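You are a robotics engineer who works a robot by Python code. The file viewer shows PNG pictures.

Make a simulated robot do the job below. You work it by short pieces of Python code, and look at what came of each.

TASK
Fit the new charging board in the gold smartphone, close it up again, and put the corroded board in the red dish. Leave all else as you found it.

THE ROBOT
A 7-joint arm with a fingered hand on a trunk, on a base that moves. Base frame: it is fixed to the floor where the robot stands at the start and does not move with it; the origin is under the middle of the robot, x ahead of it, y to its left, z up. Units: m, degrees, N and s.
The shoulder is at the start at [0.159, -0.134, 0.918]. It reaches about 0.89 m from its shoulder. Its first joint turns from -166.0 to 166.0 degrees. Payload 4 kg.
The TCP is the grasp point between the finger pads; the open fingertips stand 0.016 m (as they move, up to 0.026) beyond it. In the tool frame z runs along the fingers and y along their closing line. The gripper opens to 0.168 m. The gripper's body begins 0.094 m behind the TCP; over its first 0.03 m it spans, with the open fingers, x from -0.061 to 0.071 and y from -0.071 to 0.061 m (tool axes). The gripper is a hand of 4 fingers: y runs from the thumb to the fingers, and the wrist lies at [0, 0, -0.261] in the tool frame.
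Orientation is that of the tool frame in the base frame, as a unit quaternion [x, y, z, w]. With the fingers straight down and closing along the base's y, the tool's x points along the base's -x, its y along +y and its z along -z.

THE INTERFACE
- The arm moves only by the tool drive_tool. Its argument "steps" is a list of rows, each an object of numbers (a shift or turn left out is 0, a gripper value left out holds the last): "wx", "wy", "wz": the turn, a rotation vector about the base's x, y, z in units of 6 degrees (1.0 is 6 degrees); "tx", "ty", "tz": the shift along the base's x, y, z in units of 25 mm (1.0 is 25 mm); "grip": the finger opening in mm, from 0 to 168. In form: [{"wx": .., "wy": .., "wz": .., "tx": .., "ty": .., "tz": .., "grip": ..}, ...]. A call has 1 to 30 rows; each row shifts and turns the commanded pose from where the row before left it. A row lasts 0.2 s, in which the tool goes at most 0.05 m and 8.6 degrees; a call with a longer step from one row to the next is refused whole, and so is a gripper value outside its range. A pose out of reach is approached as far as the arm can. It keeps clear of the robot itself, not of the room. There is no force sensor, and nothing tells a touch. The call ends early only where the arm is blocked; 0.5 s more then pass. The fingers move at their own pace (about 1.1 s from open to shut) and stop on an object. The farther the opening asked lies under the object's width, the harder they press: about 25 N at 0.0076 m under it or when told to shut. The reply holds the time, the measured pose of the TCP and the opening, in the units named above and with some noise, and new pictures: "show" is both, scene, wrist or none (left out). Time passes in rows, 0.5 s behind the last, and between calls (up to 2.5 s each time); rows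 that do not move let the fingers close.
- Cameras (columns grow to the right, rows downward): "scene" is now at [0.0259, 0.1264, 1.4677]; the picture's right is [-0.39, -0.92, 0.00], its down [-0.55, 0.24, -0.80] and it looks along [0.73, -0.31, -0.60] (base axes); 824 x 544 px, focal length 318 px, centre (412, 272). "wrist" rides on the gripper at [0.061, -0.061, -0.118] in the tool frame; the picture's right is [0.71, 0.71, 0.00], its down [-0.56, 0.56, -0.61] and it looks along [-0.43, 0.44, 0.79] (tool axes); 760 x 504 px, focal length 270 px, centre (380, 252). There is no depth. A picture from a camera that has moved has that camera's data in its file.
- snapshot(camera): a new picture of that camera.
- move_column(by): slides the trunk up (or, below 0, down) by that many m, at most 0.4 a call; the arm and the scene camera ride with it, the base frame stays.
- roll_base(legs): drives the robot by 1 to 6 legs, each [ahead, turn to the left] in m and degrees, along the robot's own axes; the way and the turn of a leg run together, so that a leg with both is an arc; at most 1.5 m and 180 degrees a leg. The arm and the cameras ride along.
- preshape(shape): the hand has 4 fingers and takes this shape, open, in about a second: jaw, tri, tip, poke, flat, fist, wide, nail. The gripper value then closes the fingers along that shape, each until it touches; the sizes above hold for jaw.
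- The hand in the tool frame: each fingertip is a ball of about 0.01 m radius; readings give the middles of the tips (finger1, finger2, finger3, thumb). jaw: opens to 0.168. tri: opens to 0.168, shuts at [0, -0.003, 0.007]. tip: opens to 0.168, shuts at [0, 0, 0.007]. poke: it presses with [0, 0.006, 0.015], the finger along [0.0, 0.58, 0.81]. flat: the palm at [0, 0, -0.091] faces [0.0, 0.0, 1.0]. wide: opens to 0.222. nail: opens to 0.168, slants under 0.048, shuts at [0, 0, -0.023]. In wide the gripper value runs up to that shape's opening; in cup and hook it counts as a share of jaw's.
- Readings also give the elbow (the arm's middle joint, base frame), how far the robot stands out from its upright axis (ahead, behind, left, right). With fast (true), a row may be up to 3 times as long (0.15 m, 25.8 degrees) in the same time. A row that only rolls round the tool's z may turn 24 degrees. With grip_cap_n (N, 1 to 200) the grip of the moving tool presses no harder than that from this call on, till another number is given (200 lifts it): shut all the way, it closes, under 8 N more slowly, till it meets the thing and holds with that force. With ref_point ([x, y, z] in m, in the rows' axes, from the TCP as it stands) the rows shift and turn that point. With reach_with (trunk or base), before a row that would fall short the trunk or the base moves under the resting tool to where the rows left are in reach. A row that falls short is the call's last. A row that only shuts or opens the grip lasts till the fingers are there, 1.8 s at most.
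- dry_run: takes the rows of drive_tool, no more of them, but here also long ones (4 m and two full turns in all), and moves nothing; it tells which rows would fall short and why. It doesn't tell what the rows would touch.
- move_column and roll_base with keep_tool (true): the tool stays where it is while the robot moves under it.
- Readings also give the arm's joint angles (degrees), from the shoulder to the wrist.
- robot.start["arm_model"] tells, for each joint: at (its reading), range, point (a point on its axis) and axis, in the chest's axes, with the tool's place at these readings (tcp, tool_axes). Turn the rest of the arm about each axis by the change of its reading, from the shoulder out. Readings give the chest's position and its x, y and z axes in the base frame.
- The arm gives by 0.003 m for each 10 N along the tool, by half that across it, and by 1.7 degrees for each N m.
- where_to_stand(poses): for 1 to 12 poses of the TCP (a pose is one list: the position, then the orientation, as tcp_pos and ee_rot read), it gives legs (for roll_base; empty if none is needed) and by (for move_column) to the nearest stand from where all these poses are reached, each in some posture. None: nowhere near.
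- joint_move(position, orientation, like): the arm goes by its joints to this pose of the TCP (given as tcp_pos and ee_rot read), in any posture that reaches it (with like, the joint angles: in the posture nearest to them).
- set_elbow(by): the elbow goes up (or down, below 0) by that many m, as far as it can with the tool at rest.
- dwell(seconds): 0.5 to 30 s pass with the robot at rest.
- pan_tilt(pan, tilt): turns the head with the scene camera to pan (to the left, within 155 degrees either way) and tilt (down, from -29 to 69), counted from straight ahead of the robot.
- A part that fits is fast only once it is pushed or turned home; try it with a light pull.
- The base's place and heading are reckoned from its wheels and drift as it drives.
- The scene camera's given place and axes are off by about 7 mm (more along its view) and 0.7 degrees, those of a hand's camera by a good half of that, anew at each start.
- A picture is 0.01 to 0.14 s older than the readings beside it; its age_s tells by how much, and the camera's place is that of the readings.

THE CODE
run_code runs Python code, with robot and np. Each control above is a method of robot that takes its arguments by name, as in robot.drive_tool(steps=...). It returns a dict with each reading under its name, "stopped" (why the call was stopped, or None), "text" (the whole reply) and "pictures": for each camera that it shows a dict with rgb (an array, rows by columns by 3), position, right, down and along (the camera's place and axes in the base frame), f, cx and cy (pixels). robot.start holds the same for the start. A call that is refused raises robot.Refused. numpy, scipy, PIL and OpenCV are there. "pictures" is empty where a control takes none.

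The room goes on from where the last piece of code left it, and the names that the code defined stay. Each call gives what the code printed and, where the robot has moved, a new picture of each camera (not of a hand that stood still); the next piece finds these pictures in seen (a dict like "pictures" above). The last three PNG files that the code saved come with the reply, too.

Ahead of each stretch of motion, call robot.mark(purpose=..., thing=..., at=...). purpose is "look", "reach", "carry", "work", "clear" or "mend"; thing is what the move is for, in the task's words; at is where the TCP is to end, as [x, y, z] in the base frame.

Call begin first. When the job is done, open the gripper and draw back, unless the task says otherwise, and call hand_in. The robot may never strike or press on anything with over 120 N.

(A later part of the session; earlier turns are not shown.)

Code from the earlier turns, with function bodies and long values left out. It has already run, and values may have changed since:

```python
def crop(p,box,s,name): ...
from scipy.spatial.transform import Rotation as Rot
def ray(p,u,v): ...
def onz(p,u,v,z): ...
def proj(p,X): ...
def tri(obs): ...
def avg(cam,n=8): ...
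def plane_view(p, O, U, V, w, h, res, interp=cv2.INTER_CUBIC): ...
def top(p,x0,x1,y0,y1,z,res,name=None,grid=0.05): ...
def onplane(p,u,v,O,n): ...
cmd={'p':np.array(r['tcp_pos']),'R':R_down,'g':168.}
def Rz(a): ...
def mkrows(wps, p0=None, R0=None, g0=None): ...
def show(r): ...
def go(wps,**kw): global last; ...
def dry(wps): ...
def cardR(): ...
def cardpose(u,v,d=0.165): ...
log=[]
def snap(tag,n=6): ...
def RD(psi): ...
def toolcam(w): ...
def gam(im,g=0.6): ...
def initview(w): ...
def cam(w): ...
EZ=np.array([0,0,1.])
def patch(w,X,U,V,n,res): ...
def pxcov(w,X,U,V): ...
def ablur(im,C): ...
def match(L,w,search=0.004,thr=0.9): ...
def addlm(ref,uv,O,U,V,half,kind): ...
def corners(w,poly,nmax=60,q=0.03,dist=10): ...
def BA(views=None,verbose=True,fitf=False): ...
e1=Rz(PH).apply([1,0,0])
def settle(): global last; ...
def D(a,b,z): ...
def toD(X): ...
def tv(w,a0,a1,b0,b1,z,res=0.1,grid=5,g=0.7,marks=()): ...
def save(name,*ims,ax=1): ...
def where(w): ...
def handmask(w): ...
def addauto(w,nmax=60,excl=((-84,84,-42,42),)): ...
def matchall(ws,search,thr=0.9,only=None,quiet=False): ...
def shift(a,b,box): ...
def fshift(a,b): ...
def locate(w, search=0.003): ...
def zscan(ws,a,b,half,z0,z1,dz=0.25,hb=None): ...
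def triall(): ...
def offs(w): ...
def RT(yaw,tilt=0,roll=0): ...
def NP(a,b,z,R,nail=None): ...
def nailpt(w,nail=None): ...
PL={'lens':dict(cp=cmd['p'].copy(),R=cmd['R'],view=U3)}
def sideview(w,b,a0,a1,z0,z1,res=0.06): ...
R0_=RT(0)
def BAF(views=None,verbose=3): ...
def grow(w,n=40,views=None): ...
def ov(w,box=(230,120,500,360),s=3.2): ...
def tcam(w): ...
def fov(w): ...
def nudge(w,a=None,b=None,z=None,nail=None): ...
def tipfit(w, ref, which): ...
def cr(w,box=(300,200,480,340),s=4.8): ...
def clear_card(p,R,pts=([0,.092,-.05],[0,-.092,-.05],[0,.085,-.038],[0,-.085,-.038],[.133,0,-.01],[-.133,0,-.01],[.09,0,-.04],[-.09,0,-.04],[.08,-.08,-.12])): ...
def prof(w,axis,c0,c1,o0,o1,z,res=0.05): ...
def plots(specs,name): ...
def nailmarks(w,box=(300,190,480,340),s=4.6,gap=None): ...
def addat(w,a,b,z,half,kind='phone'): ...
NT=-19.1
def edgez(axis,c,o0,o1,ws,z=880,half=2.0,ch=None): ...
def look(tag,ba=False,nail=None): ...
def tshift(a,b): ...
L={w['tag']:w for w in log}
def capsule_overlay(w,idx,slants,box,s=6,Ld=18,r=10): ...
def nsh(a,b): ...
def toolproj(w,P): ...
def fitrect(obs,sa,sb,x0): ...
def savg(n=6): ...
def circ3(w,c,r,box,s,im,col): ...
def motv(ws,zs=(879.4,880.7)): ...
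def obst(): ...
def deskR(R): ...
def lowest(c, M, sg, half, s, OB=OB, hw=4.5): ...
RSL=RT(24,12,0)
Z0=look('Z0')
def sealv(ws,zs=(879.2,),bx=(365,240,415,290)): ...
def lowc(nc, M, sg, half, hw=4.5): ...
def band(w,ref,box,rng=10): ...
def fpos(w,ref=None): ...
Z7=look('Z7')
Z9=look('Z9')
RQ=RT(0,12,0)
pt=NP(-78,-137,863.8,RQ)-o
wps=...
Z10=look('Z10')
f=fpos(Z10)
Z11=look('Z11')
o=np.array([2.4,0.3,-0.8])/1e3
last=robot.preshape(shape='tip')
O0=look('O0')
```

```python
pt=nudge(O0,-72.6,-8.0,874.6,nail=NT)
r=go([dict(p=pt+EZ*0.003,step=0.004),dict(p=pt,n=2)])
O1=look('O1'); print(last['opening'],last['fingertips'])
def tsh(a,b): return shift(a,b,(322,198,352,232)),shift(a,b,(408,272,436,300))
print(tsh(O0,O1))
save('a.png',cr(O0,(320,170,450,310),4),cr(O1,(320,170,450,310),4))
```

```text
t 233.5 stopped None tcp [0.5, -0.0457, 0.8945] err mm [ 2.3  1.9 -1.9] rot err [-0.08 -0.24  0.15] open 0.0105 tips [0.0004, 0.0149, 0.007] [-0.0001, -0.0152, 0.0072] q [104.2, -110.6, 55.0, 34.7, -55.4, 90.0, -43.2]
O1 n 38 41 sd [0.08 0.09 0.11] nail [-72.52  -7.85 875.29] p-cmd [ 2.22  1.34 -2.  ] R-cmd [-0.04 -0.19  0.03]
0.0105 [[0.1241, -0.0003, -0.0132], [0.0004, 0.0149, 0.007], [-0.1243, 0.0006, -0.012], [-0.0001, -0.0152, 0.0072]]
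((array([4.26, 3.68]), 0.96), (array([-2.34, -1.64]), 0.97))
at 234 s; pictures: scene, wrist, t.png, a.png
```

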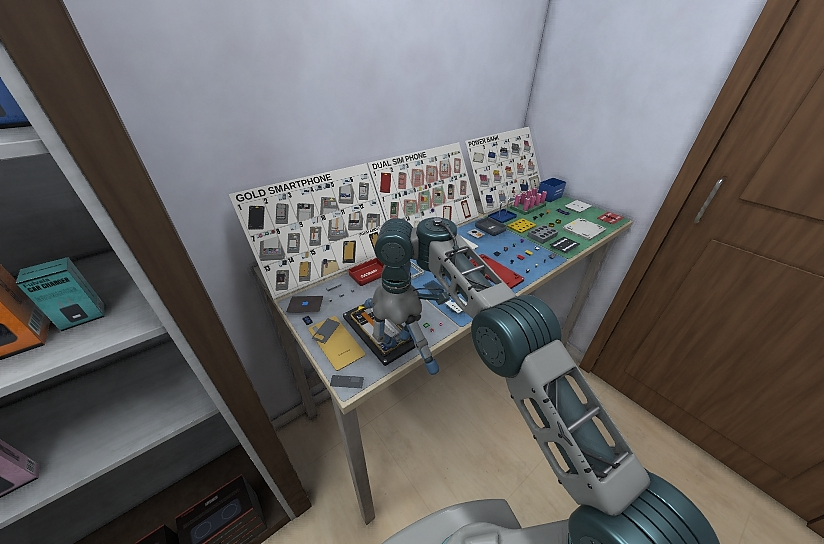

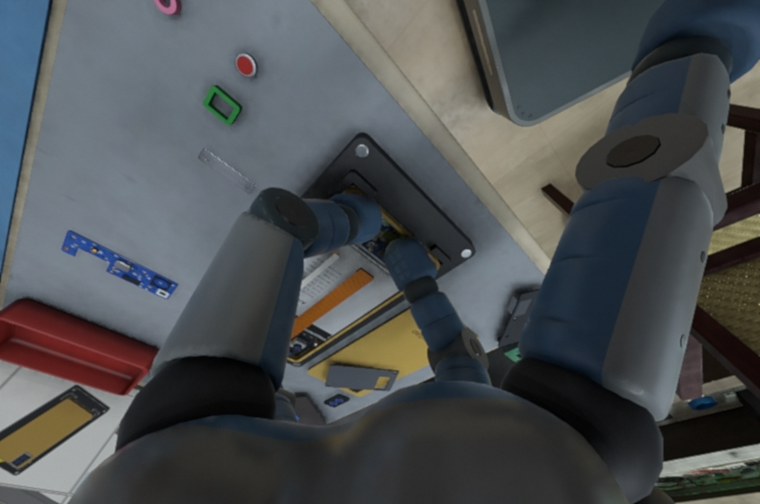

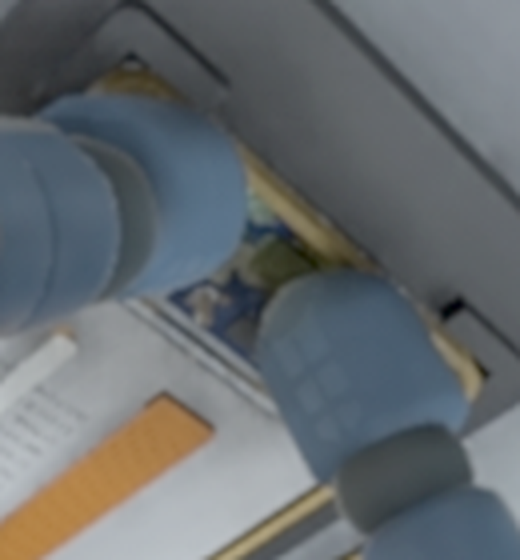

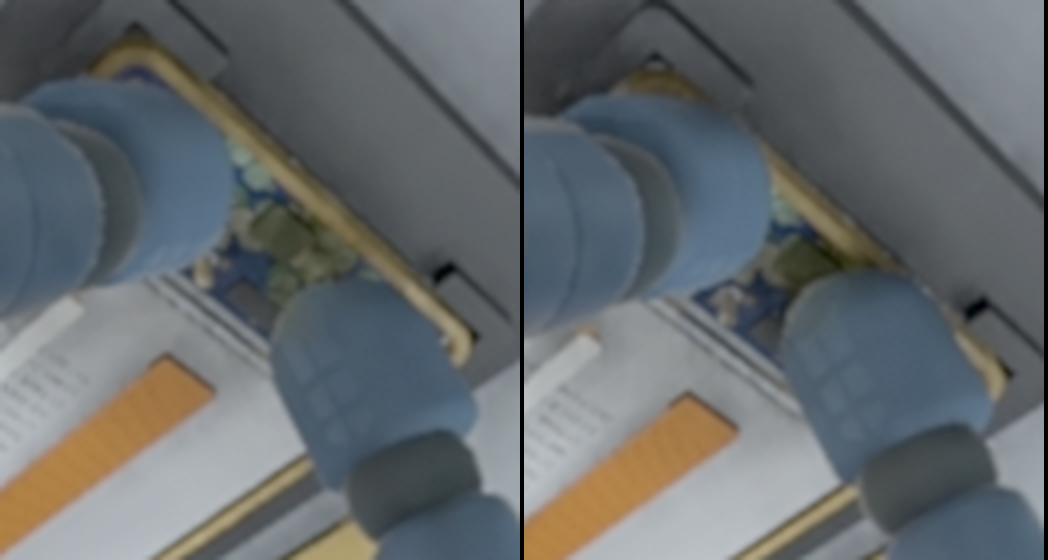

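```python
import inspect
w=log[-1] if isinstance(log,list) else None
print(type(log), len(log), w.keys())
print(w.get('tag'))
save('/tmp/a.png',cr(w,(280,170,500,350),4.5))
save('/tmp/b.png',gam(w['rgb']))
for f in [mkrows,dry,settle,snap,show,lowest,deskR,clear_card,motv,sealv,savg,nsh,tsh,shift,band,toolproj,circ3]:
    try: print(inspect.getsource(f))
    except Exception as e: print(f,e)
```

```text
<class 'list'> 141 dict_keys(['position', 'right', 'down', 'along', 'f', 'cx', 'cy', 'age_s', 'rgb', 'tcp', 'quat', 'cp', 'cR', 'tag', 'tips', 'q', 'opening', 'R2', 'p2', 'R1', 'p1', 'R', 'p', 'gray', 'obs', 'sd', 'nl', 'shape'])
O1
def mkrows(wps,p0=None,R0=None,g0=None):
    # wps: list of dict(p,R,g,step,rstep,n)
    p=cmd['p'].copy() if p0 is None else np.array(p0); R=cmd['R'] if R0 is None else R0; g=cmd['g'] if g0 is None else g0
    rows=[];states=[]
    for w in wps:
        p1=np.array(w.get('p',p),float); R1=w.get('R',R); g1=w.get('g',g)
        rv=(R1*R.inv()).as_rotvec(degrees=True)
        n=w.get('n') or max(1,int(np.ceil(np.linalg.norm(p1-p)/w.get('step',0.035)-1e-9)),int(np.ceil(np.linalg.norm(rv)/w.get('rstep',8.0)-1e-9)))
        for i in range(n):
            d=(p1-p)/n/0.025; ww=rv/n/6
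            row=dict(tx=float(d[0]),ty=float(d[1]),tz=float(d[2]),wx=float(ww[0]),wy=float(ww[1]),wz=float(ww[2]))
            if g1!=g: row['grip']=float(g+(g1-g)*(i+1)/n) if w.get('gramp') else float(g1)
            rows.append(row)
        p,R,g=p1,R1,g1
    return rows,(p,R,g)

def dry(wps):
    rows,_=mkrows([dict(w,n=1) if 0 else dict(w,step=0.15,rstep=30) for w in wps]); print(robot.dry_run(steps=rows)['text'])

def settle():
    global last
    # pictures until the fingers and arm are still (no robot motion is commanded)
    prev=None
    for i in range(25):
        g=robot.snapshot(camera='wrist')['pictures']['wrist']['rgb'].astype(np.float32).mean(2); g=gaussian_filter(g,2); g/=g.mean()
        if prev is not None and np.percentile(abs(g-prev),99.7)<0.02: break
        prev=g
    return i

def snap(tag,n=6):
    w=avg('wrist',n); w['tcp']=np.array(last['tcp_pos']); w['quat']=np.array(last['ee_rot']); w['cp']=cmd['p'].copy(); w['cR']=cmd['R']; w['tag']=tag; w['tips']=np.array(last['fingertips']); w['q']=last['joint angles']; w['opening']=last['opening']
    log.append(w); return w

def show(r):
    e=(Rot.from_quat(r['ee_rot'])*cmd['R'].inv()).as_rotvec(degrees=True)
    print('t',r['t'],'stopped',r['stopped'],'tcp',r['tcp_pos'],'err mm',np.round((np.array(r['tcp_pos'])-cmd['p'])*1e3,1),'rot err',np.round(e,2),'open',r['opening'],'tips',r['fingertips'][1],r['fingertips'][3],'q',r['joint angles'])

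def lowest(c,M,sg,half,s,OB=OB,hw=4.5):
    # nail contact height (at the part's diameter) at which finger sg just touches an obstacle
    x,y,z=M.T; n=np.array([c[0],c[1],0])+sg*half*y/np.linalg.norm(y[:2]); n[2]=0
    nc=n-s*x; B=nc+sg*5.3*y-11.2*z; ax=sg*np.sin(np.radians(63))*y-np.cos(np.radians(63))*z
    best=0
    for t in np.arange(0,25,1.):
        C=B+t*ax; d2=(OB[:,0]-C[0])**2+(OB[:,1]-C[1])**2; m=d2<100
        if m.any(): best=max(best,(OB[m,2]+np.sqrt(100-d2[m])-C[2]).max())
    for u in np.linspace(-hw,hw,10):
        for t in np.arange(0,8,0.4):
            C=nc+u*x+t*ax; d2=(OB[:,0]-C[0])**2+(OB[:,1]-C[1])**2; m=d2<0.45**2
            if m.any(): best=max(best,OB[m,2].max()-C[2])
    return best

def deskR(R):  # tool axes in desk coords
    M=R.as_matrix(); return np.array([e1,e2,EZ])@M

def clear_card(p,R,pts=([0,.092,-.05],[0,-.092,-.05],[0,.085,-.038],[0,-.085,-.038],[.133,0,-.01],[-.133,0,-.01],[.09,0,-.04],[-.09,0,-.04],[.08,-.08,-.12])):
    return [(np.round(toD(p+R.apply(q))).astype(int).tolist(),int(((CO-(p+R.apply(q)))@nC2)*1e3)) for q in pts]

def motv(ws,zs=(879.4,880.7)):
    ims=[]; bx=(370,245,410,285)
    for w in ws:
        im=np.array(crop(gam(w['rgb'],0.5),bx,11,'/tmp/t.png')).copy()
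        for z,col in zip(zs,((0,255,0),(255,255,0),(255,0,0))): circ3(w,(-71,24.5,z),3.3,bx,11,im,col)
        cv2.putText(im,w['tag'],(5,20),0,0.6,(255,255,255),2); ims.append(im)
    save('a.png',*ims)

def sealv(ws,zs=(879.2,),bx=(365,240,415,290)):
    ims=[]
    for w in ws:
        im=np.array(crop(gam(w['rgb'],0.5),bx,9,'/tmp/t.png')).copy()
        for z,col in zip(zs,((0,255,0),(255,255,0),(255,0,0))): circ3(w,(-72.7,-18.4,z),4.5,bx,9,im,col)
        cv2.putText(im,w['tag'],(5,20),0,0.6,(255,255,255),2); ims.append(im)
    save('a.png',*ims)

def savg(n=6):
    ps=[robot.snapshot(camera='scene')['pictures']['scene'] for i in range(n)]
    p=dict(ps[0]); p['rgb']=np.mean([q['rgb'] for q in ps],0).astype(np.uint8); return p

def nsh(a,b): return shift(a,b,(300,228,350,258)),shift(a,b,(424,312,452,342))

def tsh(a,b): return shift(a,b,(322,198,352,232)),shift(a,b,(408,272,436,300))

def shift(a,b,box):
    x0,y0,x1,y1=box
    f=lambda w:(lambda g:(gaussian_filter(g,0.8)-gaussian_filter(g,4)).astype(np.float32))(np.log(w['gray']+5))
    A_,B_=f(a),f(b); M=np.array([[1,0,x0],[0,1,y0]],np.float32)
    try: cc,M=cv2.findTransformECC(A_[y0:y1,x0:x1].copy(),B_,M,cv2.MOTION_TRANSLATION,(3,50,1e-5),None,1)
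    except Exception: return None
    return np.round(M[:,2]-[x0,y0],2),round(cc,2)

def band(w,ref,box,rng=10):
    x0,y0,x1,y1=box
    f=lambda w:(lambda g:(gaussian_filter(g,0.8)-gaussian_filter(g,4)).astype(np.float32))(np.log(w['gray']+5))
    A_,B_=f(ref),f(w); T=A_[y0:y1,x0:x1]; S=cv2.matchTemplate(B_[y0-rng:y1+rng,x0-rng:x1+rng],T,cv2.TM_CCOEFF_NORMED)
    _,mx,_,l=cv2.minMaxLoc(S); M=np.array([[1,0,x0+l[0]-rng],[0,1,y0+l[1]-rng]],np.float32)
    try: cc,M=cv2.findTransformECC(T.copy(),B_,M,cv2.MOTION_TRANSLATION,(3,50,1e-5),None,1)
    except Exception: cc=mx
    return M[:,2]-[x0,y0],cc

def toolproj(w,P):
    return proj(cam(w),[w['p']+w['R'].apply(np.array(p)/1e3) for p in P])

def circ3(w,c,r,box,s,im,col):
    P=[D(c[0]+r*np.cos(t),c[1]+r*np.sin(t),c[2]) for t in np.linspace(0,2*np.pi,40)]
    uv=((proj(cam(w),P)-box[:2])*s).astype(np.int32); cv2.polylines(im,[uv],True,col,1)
at 234 s; pictures: t.png, a.png, b.png
```

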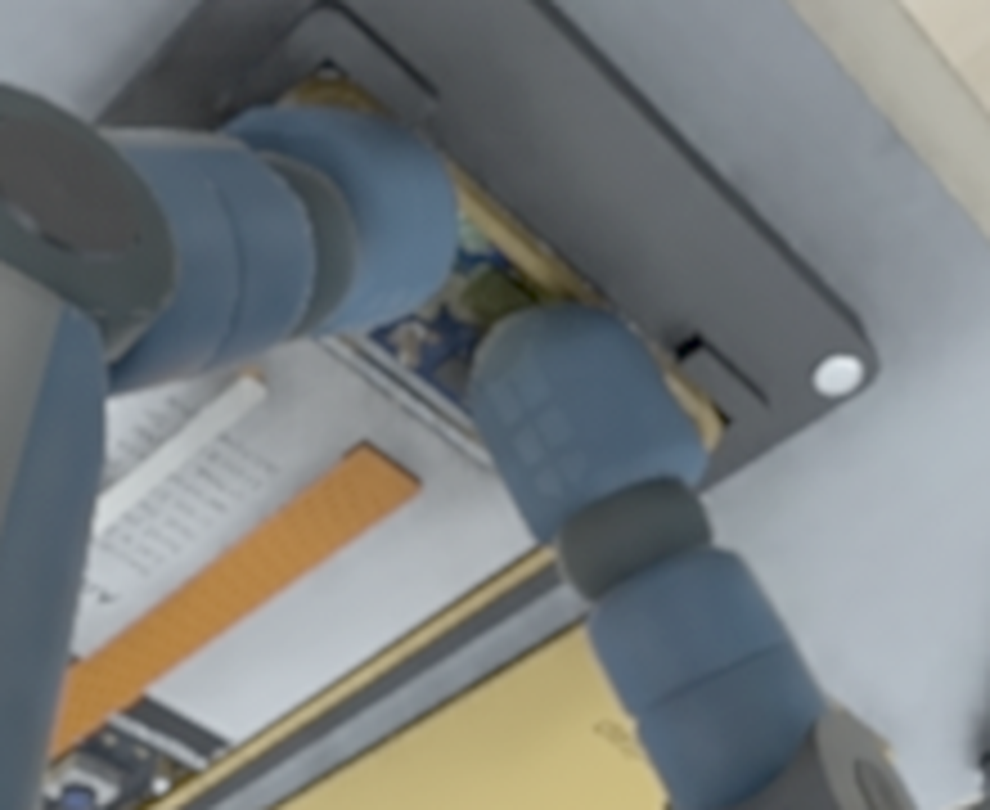

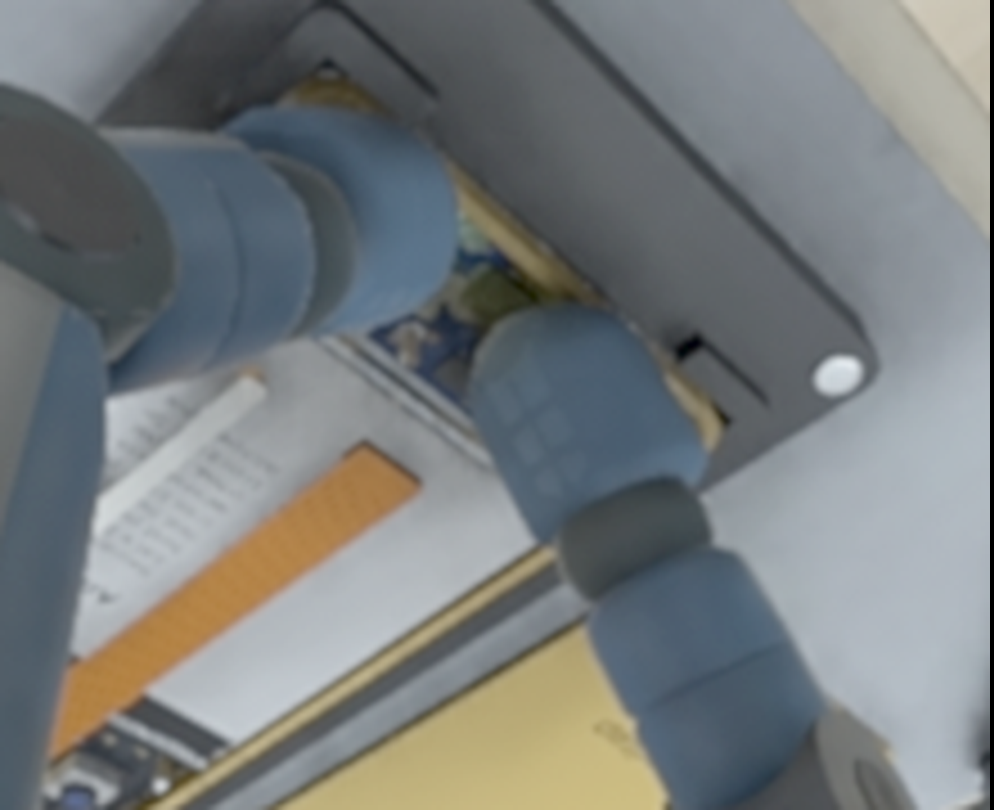

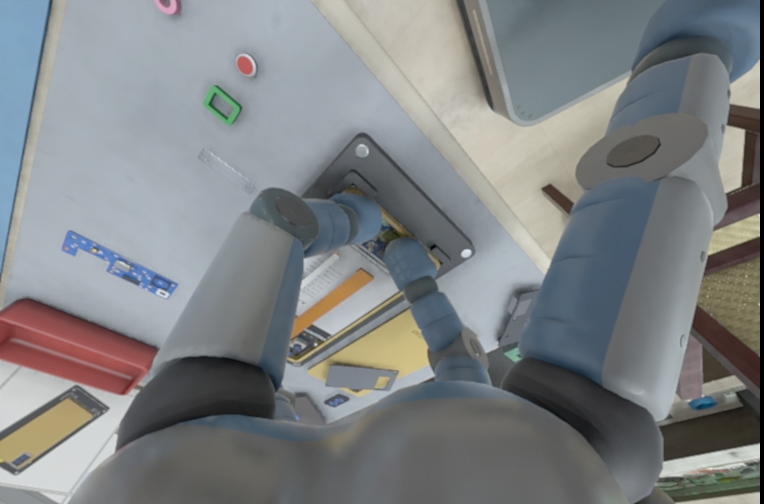

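```python
O1=log[-1]
robot.mark(purpose='reach',thing='corroded board',at=[float(x) for x in cmd['p']])
go([dict(g=2.8,n=1),dict(n=4)])
O2=look('O2'); print(last['opening'],last['fingertips'], tsh(O1,O2))
save('/tmp/a.png',cr(O1,(300,190,480,330),4),cr(O2,(300,190,480,330),4))
```

```text
t 235.0 stopped None tcp [0.4995, -0.0464, 0.8959] err mm [ 1.8  1.2 -0.5] rot err [ 0.17 -0.44  0.13] open 0.0022 tips [-0.0003, 0.0114, 0.0073] [0.0001, -0.0122, 0.0066] q [104.2, -110.4, 54.8, 35.0, -55.4, 89.9, -43.3]
O2 n 39 44 sd [0.07 0.09 0.11] nail [-72.62  -8.07 876.45] p-cmd [ 2.15  1.04 -0.83] R-cmd [ 0.14 -0.28  0.03]
0.0022 [[0.1083, -0.0003, -0.0019], [-0.0003, 0.0114, 0.0073], [-0.1107, 0.0, -0.0013], [0.0001, -0.0122, 0.0066]] (None, None)
at 235 s; pictures: scene, wrist, t.png, a.png
```

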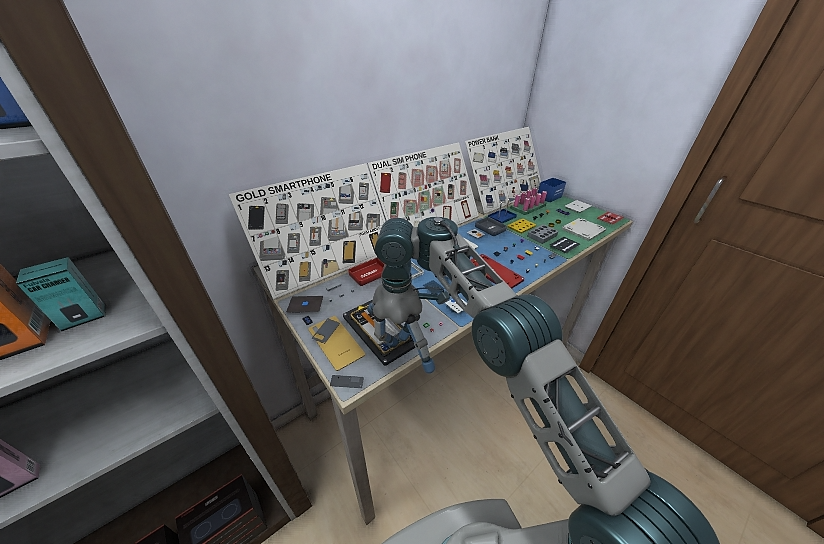

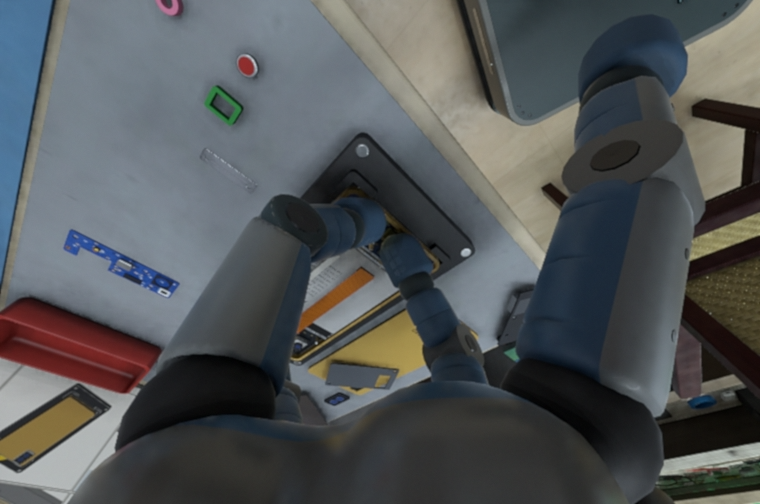

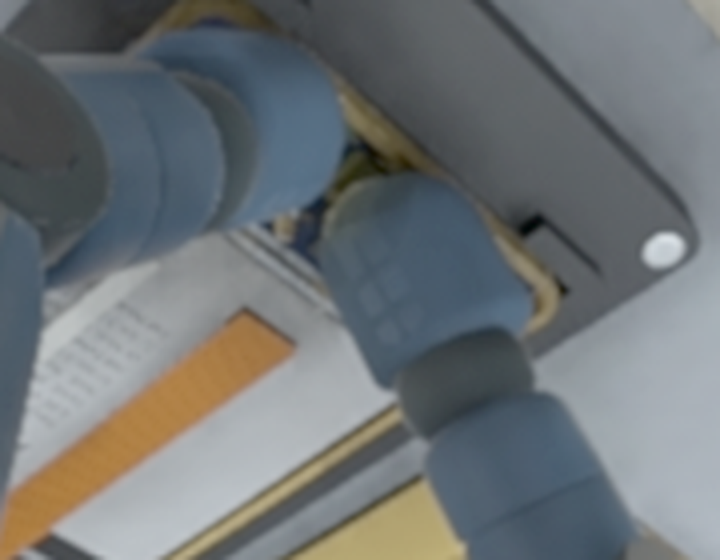

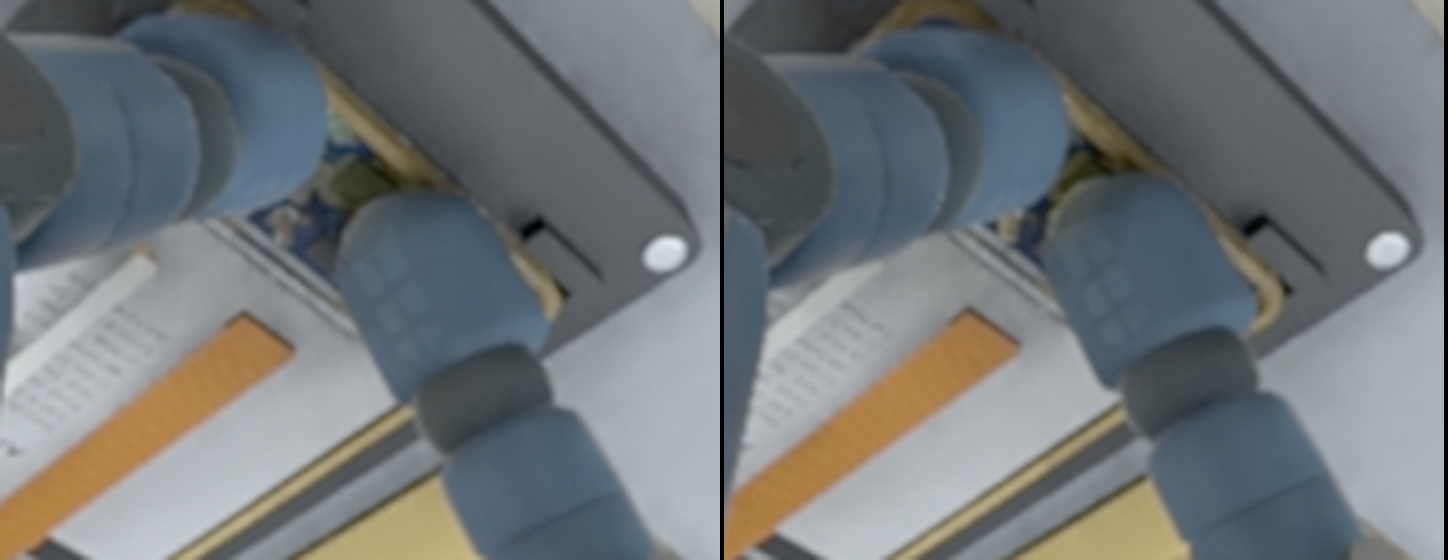

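```python
robot.mark(purpose='work',thing='corroded board',at=[float(x) for x in cmd['p']+EZ*0.005])
go([dict(p=cmd['p']+EZ*0.005,n=4),dict(n=1)])
O3=look('O3'); print(last['opening'],last['fingertips'])
save('/tmp/a.png',cr(O2,(320,170,480,330),4.5),cr(O3,(320,170,480,330),4.5))
```

```text
t 236.2 stopped None tcp [0.5002, -0.0452, 0.8987] err mm [ 2.5  2.4 -2.7] rot err [-0.08 -0.24  0.13] open 0.0026 tips [-0.0003, 0.0114, 0.0073] [0.0001, -0.0122, 0.0066] q [103.5, -109.9, 54.0, 35.8, -55.1, 90.0, -43.4]
O3 n 46 51 sd [0.08 0.09 0.12] nail [-72.6   -8.21 879.42] p-cmd [ 2.23  0.97 -2.87] R-cmd [-0.02 -0.18  0.03]
0.0026 [[0.0986, 0.0004, 0.0046], [-0.0003, 0.0114, 0.0073], [-0.1045, -0.0005, 0.0022], [0.0001, -0.0122, 0.0066]]
at 236 s; pictures: scene, wrist, t.png, a.png
```

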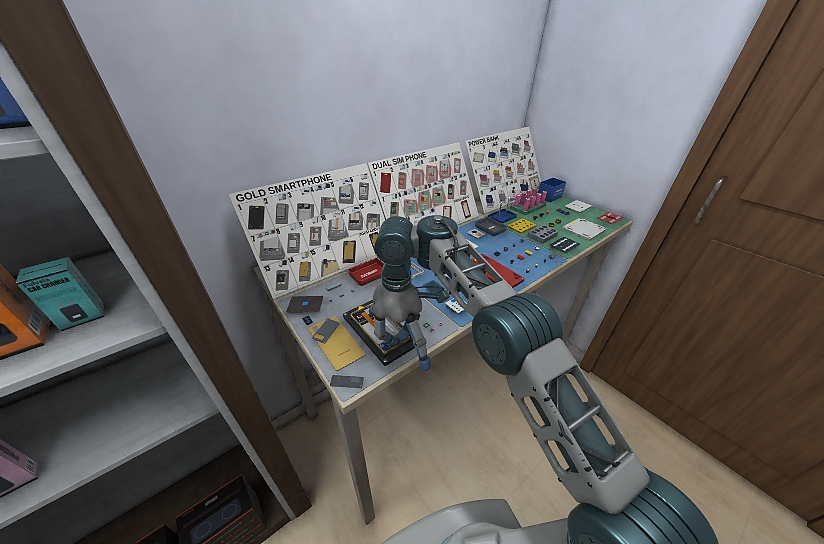

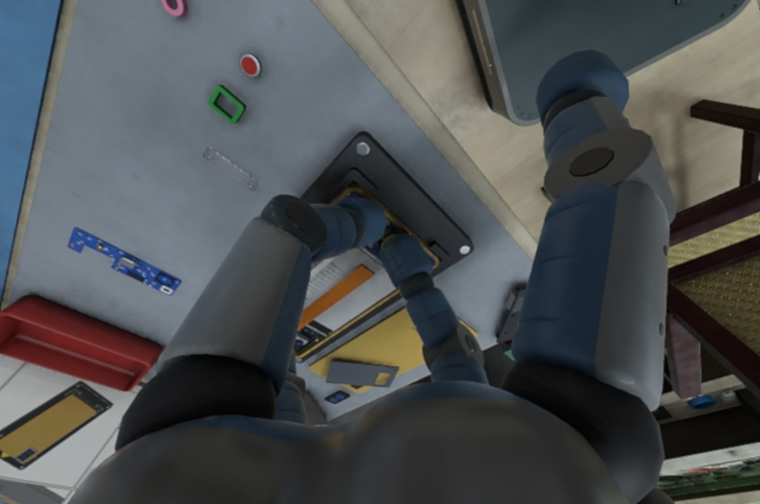

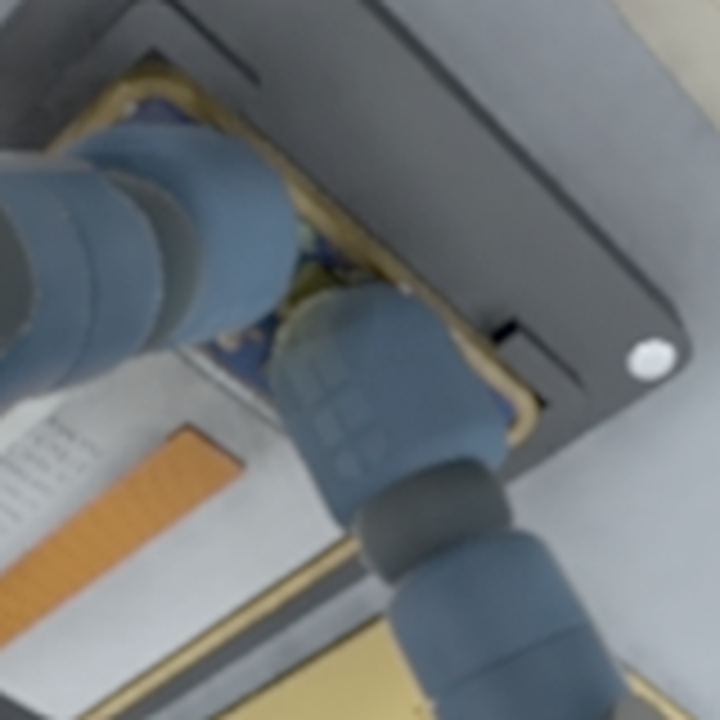

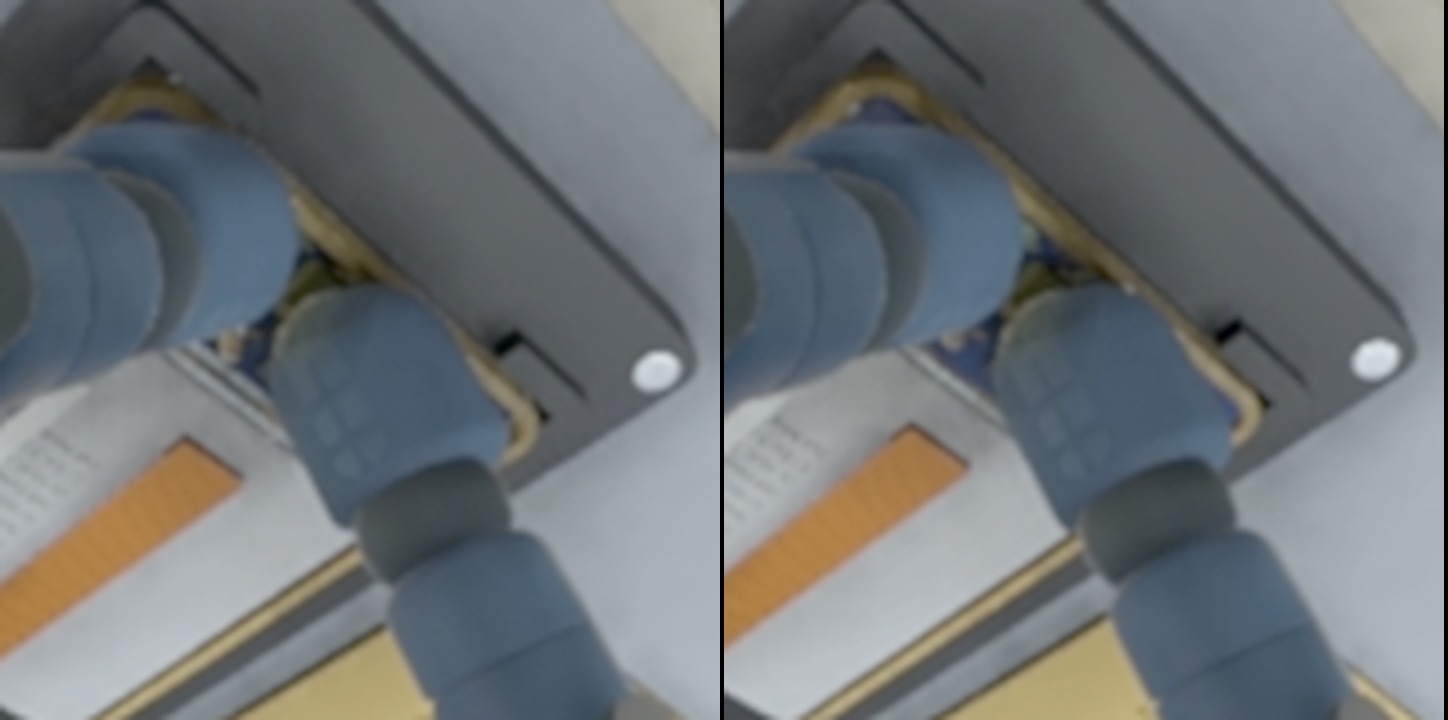

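```python
robot.mark(purpose='work',thing='corroded board',at=[float(x) for x in cmd['p']+EZ*0.014])
go([dict(p=cmd['p']+EZ*0.006,n=4),dict(p=cmd['p']+EZ*0.016,n=3)])
O4=look('O4'); print(last['opening'],last['fingertips'])
save('/tmp/a.png',cr(O3,(300,160,480,330),4.2),cr(O4,(300,160,480,330),4.2))
```

```text
t 237.9 stopped None tcp [0.4993, -0.0445, 0.9154] err mm [ 1.6  3.1 -2. ] rot err [-0.07 -0.36  0.13] open 0.0026 tips [-0.0003, 0.0114, 0.0073] [0.0001, -0.0122, 0.0066] q [100.2, -107.2, 49.8, 40.0, -53.8, 90.0, -44.1]
O4 n 63 74 sd [0.07 0.09 0.12] nail [-72.53  -7.1  896.28] p-cmd [ 2.01  2.07 -2.01] R-cmd [-0.05 -0.24  0.06]
0.0026 [[0.0986, 0.0004, 0.0046], [-0.0003, 0.0114, 0.0073], [-0.1045, -0.0005, 0.0022], [0.0001, -0.0122, 0.0066]]
at 238 s; pictures: scene, wrist, t.png, a.png
```

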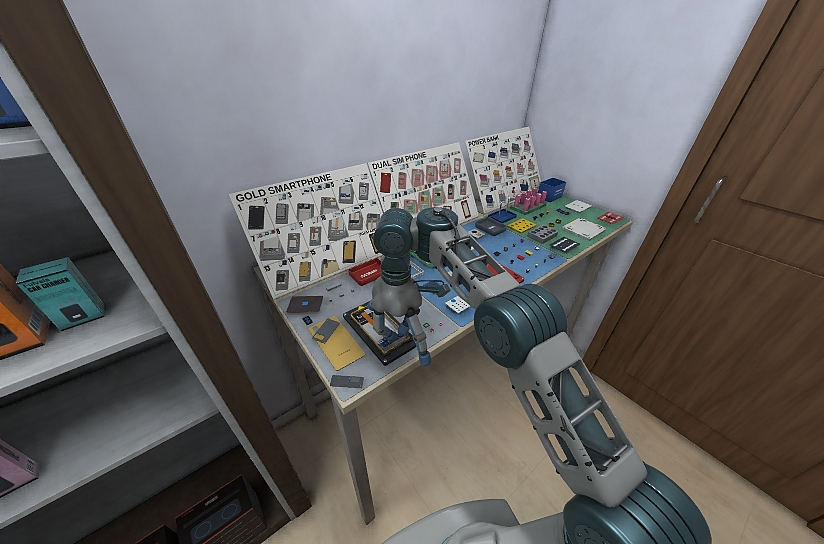

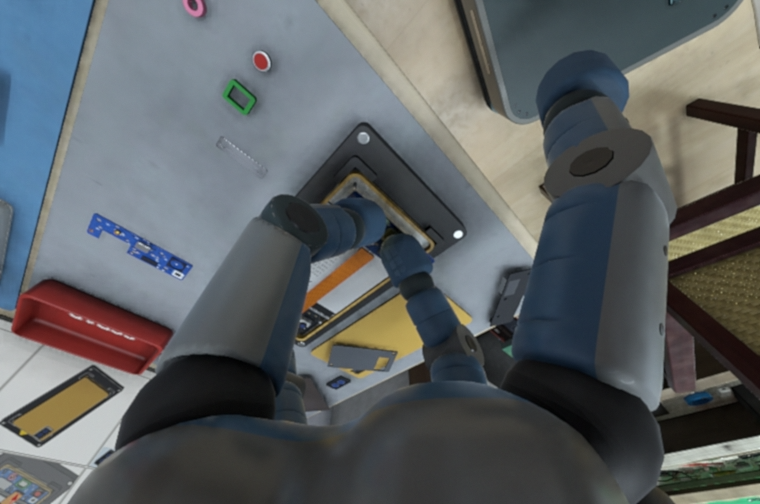

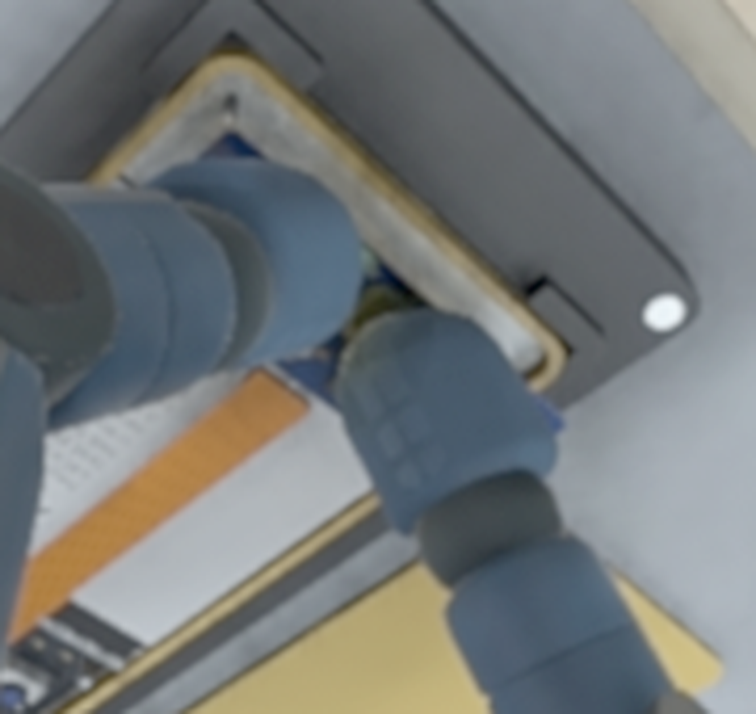

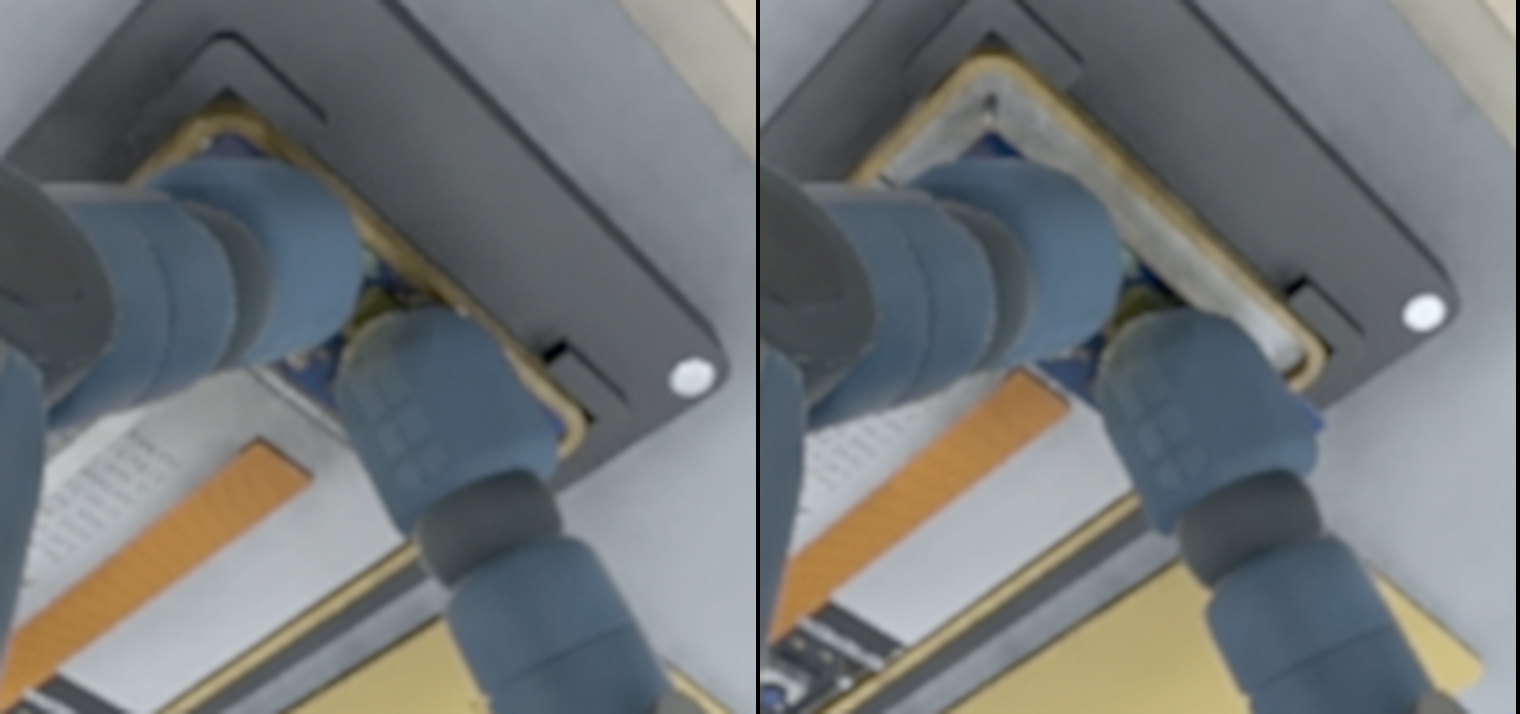

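```python
PL['old']=dict(grip=O2,lift=O4,orig=O1)
# board corners in tool frame (from grip view O2; board top 875.4)
bc=[(-79,-35.5),(-79,34.5),(-55,34.5),(-55,-35.5)]
BT=np.array([O2['R'].inv().apply(D(a,b,874.4)-O2['p']) for a,b in bc]); print(np.round(BT*1e3,1))
f3=[[-.1243,0,-.012],[-.1045,0,.0022],[-.115,0,-.004]]; f1=[[.0986,0,.0046],[.1241,0,-.013]]
for yaw in(-30,-35,-39,-43):
  for tilt in (5,8):
    for z in (870,874):
      R=RT(yaw,tilt); p=NP(206.5,-105,z,R,NT)
      B=np.array([toD(p+R.apply(q)) for q in BT])
      da=215.5-(B[:,0].min()+B[:,0].max())/2; p=p+e1*da/1e3; B[:,0]+=da
      print(yaw,tilt,z,'nail a',round(206.5+da,1),'B a',np.round([B[:,0].min(),B[:,0].max()],1),'b',np.round([B[:,1].min(),B[:,1].max()],1),'z',np.round([B[:,2].min(),B[:,2].max()],1),'card',[(c[0],c[1]-10) for c in clear_card(p,R,f3)][:2],'near',np.round(toD(p+R.apply(f1[0]))-[0,0,10],0))
s=savg(); save('/tmp/a.png',tv(s,100,330,-260,20,870,0.3,20))
```

```text
[[  6.4 -27.4  21.1]
 [  6.4  42.6  21.2]
 [-17.6  42.6  21.3]
 [-17.6 -27.4  21.2]]
-30 5 870 nail a 206.7 B a [187.6 243.4] b [-137.6  -65. ] z [867.4 869.4] card [([312, -166, 912], -17), ([296, -156, 896], -11)] near [121. -55. 866.]
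-30 5 874 nail a 206.7 B a [187.6 243.4] b [-137.6  -65. ] z [871.4 873.4] card [([312, -166, 916], -15), ([296, -156, 900], -10)] near [121. -55. 870.]
-30 8 870 nail a 206.6 B a [187.7 243.3] b [-137.6  -65.1] z [867.1 870.4] card [([309, -164, 918], -12), ([294, -156, 901], -9)] near [120. -55. 861.]
-30 8 874 nail a 206.6 B a [187.7 243.3] b [-137.6  -65.1] z [871.1 874.4] card [([309, -164, 922], -10), ([294, -156, 905], -7)] near [120. -55. 865.]
-35 5 870 nail a 206.4 B a [185.6 245.4] b [-137.6  -66.6] z [867.4 869.4] card [([306, -174, 912], -12), ([290, -164, 896], -8)] near [125. -48. 866.]
-35 5 874 nail a 206.4 B a [185.6 245.4] b [-137.6  -66.6] z [871.4 873.4] card [([306, -174, 916], -10), ([290, -164, 900], -6)] near [125. -48. 870.]
-35 8 870 nail a 206.4 B a [185.7 245.3] b [-137.6  -66.7] z [867.1 870.4] card [([304, -173, 918], -8), ([289, -163, 901], -4)] near [125. -48. 861.]
-35 8 874 nail a 206.4 B a [185.7 245.3] b [-137.6  -66.7] z [871.1 874.4] card [([304, -173, 922], -6), ([289, -163, 905], -2)] near [125. -48. 865.]
-39 5 870 nail a 206.2 B a [184.2 246.8] b [-137.5  -68. ] z [867.4 869.4] card [([300, -181, 912], -9), ([286, -170, 896], -4)] near [129. -42. 866.]
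-39 5 874 nail a 206.2 B a [184.2 246.8] b [-137.5  -68. ] z [871.4 873.4] card [([300, -181, 916], -7), ([286, -170, 900], -2)] near [129. -42. 870.]
-39 8 870 nail a 206.2 B a [184.2 246.8] b [-137.5  -68.1] z [867.1 870.4] card [([298, -180, 918], -4), ([285, -169, 901], 0)] near [129. -42. 861.]
-39 8 874 nail a 206.2 B a [184.2 246.8] b [-137.5  -68.1] z [871.1 874.4] card [([298, -180, 922], -2), ([285, -169, 905], 2)] near [129. -42. 865.]
-43 5 870 nail a 206.1 B a [182.9 248.1] b [-137.1  -69.7] z [867.4 869.4] card [([295, -188, 912], -4), ([281, -175, 896], 0)] near [133. -37. 866.]
-43 5 874 nail a 206.1 B a [182.9 248.1] b [-137.1  -69.7] z [871.4 873.4] card [([295, -188, 916], -2), ([281, -175, 900], 2)] near [133. -37. 870.]
-43 8 870 nail a 206.1 B a [182.9 248.1] b [-137.2  -69.8] z [867.1 870.4] card [([293, -186, 918], 1), ([280, -174, 901], 4)] near [133. -37. 861.]
-43 8 874 nail a 206.1 B a [182.9 248.1] b [-137.2  -69.8] z [871.1 874.4] card [([293, -186, 922], 3), ([280, -174, 905], 6)] near [133. -37. 865.]
at 238 s; pictures: a.png
```

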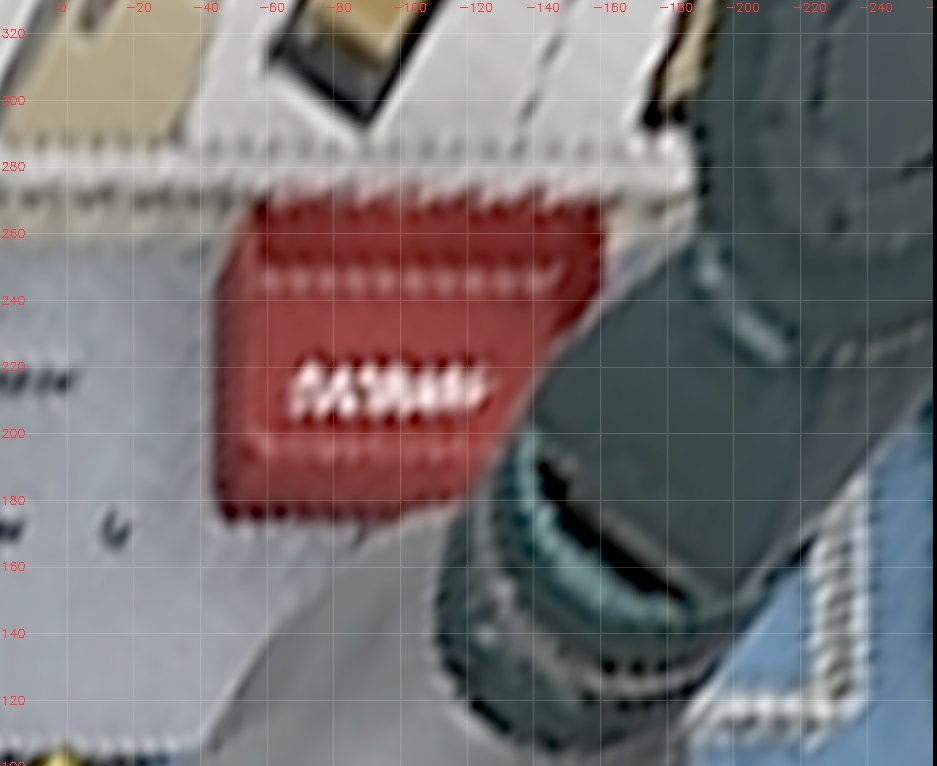

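```python
RDI=RT(-41,8)
def sm(p0,p1,R0,R1,n,arc=0,g=None):
    # smooth eased path with an arc, as n single rows
    out=[]; rv=(R1*R0.inv()).as_rotvec()
    for i in range(1,n+1):
        u=i/n; s=u*u*(3-2*u)*0.6+0.4*u
        out.append(dict(p=p0+(p1-p0)*s+EZ*arc*np.sin(np.pi*u),R=Rot.from_rotvec(rv*s)*R0,n=1))
    if g is not None: out[0]['g']=g
    return out
p1=NP(204,-107,900,RDI,NT)
wps=sm(cmd['p'],p1,cmd['R'],RDI,11,0.02)
rows,_=mkrows(wps); print(robot.dry_run(steps=rows)['text'])
print(max(np.linalg.norm([r['tx'],r['ty'],r['tz']])*25 for r in rows),max(np.linalg.norm([r['wx'],r['wy'],r['wz']])*6 for r in rows))
```

```text
would fall short: row 10, 11 (row 10: the arm can't take that pose from this posture; short by 0.005 m and 1.0 degrees; the last pose is in reach with the trunk moved by 0.1 m; with reach_with the robot looks for a place from which the rows are in reach)
fingertips at the last pose, as now bent (base frame): [[0.706, -0.026, 0.898], [0.798, -0.058, 0.909], [0.886, -0.114, 0.929], [0.788, -0.08, 0.909]]
34.61506801899044 4.9235250668735056
at 238 s; pictures: scene, wrist
```

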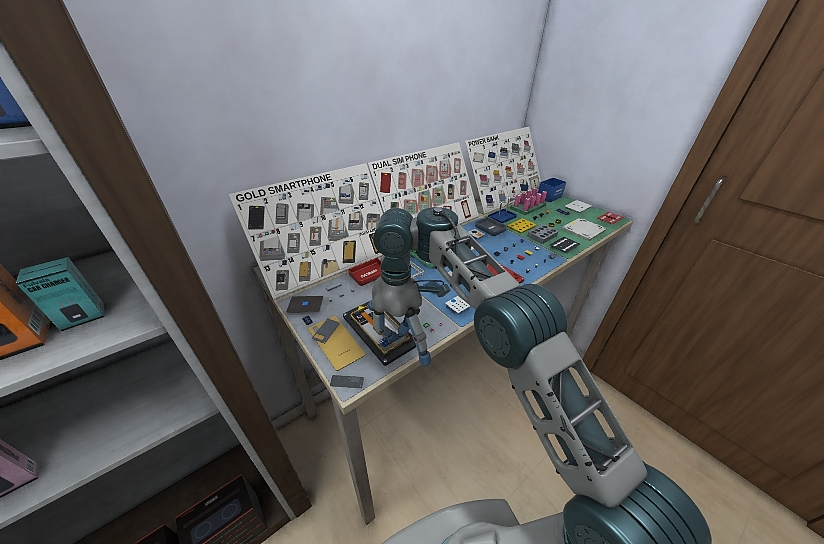

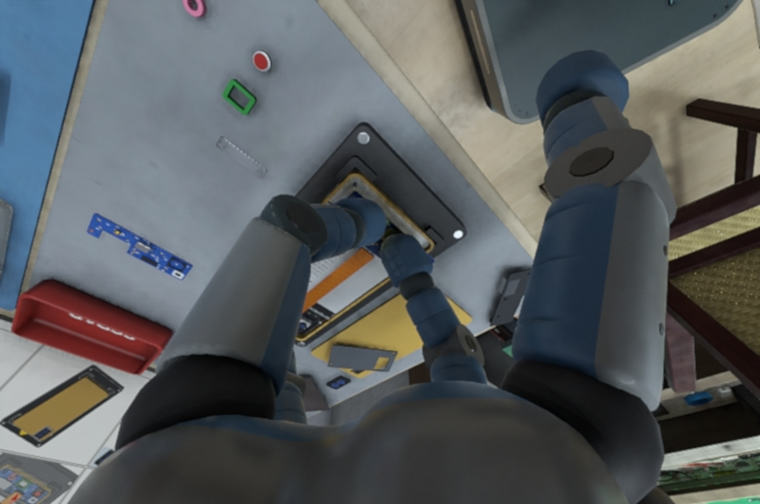

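```python
for yaw,tilt,roll,z in[(-41,8,0,872.5),(-41,8,0,890),(-41,8,3,872.5),(-41,8,-3,872.5),(-41,8,4,892),(-41,8,-4,892),(-41,11,0,892),(-41,14,0,900)]:
    R=RT(yaw,tilt,roll); p=NP(205,-107,z,R,NT)
    wps=sm(cmd['p'],p,cmd['R'],R,11,0.02); rows,_=mkrows(wps)
    print(yaw,tilt,roll,z,np.round(toD(p+R.apply([0,0,-.261]))),robot.dry_run(steps=rows)['text'].split('\n')[0][:150])
```

```text
-41 8 0 872.5 [ 176.  -81. 1150.] would fall short: row 11 (row 11: the arm can't take that pose from this posture; short by 0.014 m and 2.0 degrees; the last pose is in reach with the
-41 8 0 890 [ 176.  -81. 1167.] would fall short: row 10, 11 (row 10: the arm can't take that pose from this posture; short by 0.004 m and 1.0 degrees; the last pose is in reach with
-41 8 3 872.5 [ 185.  -70. 1149.] would fall short: row 10, 11 (row 10: joint 4 at its end (1 is at the shoulder); short by 0.011 m and 1.0 degrees; the last pose is in reach with the 
-41 8 -3 872.5 [ 166.  -93. 1149.] every row is in reach
-41 8 4 892 [ 188.  -67. 1169.] would fall short: row 10, 11 (row 10: the arm can't take that pose from this posture; short by 0.019 m and 3.0 degrees; no clear posture reaches the l
-41 8 -4 892 [ 163.  -96. 1169.] would fall short: row 11 (row 11: the arm can't take that pose from this posture; short by 0.007 m and 1.0 degrees; the last pose is in reach with the
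-41 11 0 892 [ 165.  -72. 1167.] would fall short: row 11 (row 11: joint 4 at its end (1 is at the shoulder); short by 0.009 m and 1.0 degrees; the last pose is in reach with the trun
-41 14 0 900 [ 154.  -63. 1172.] every row is in reach
at 238 s; pictures: scene, wrist
```

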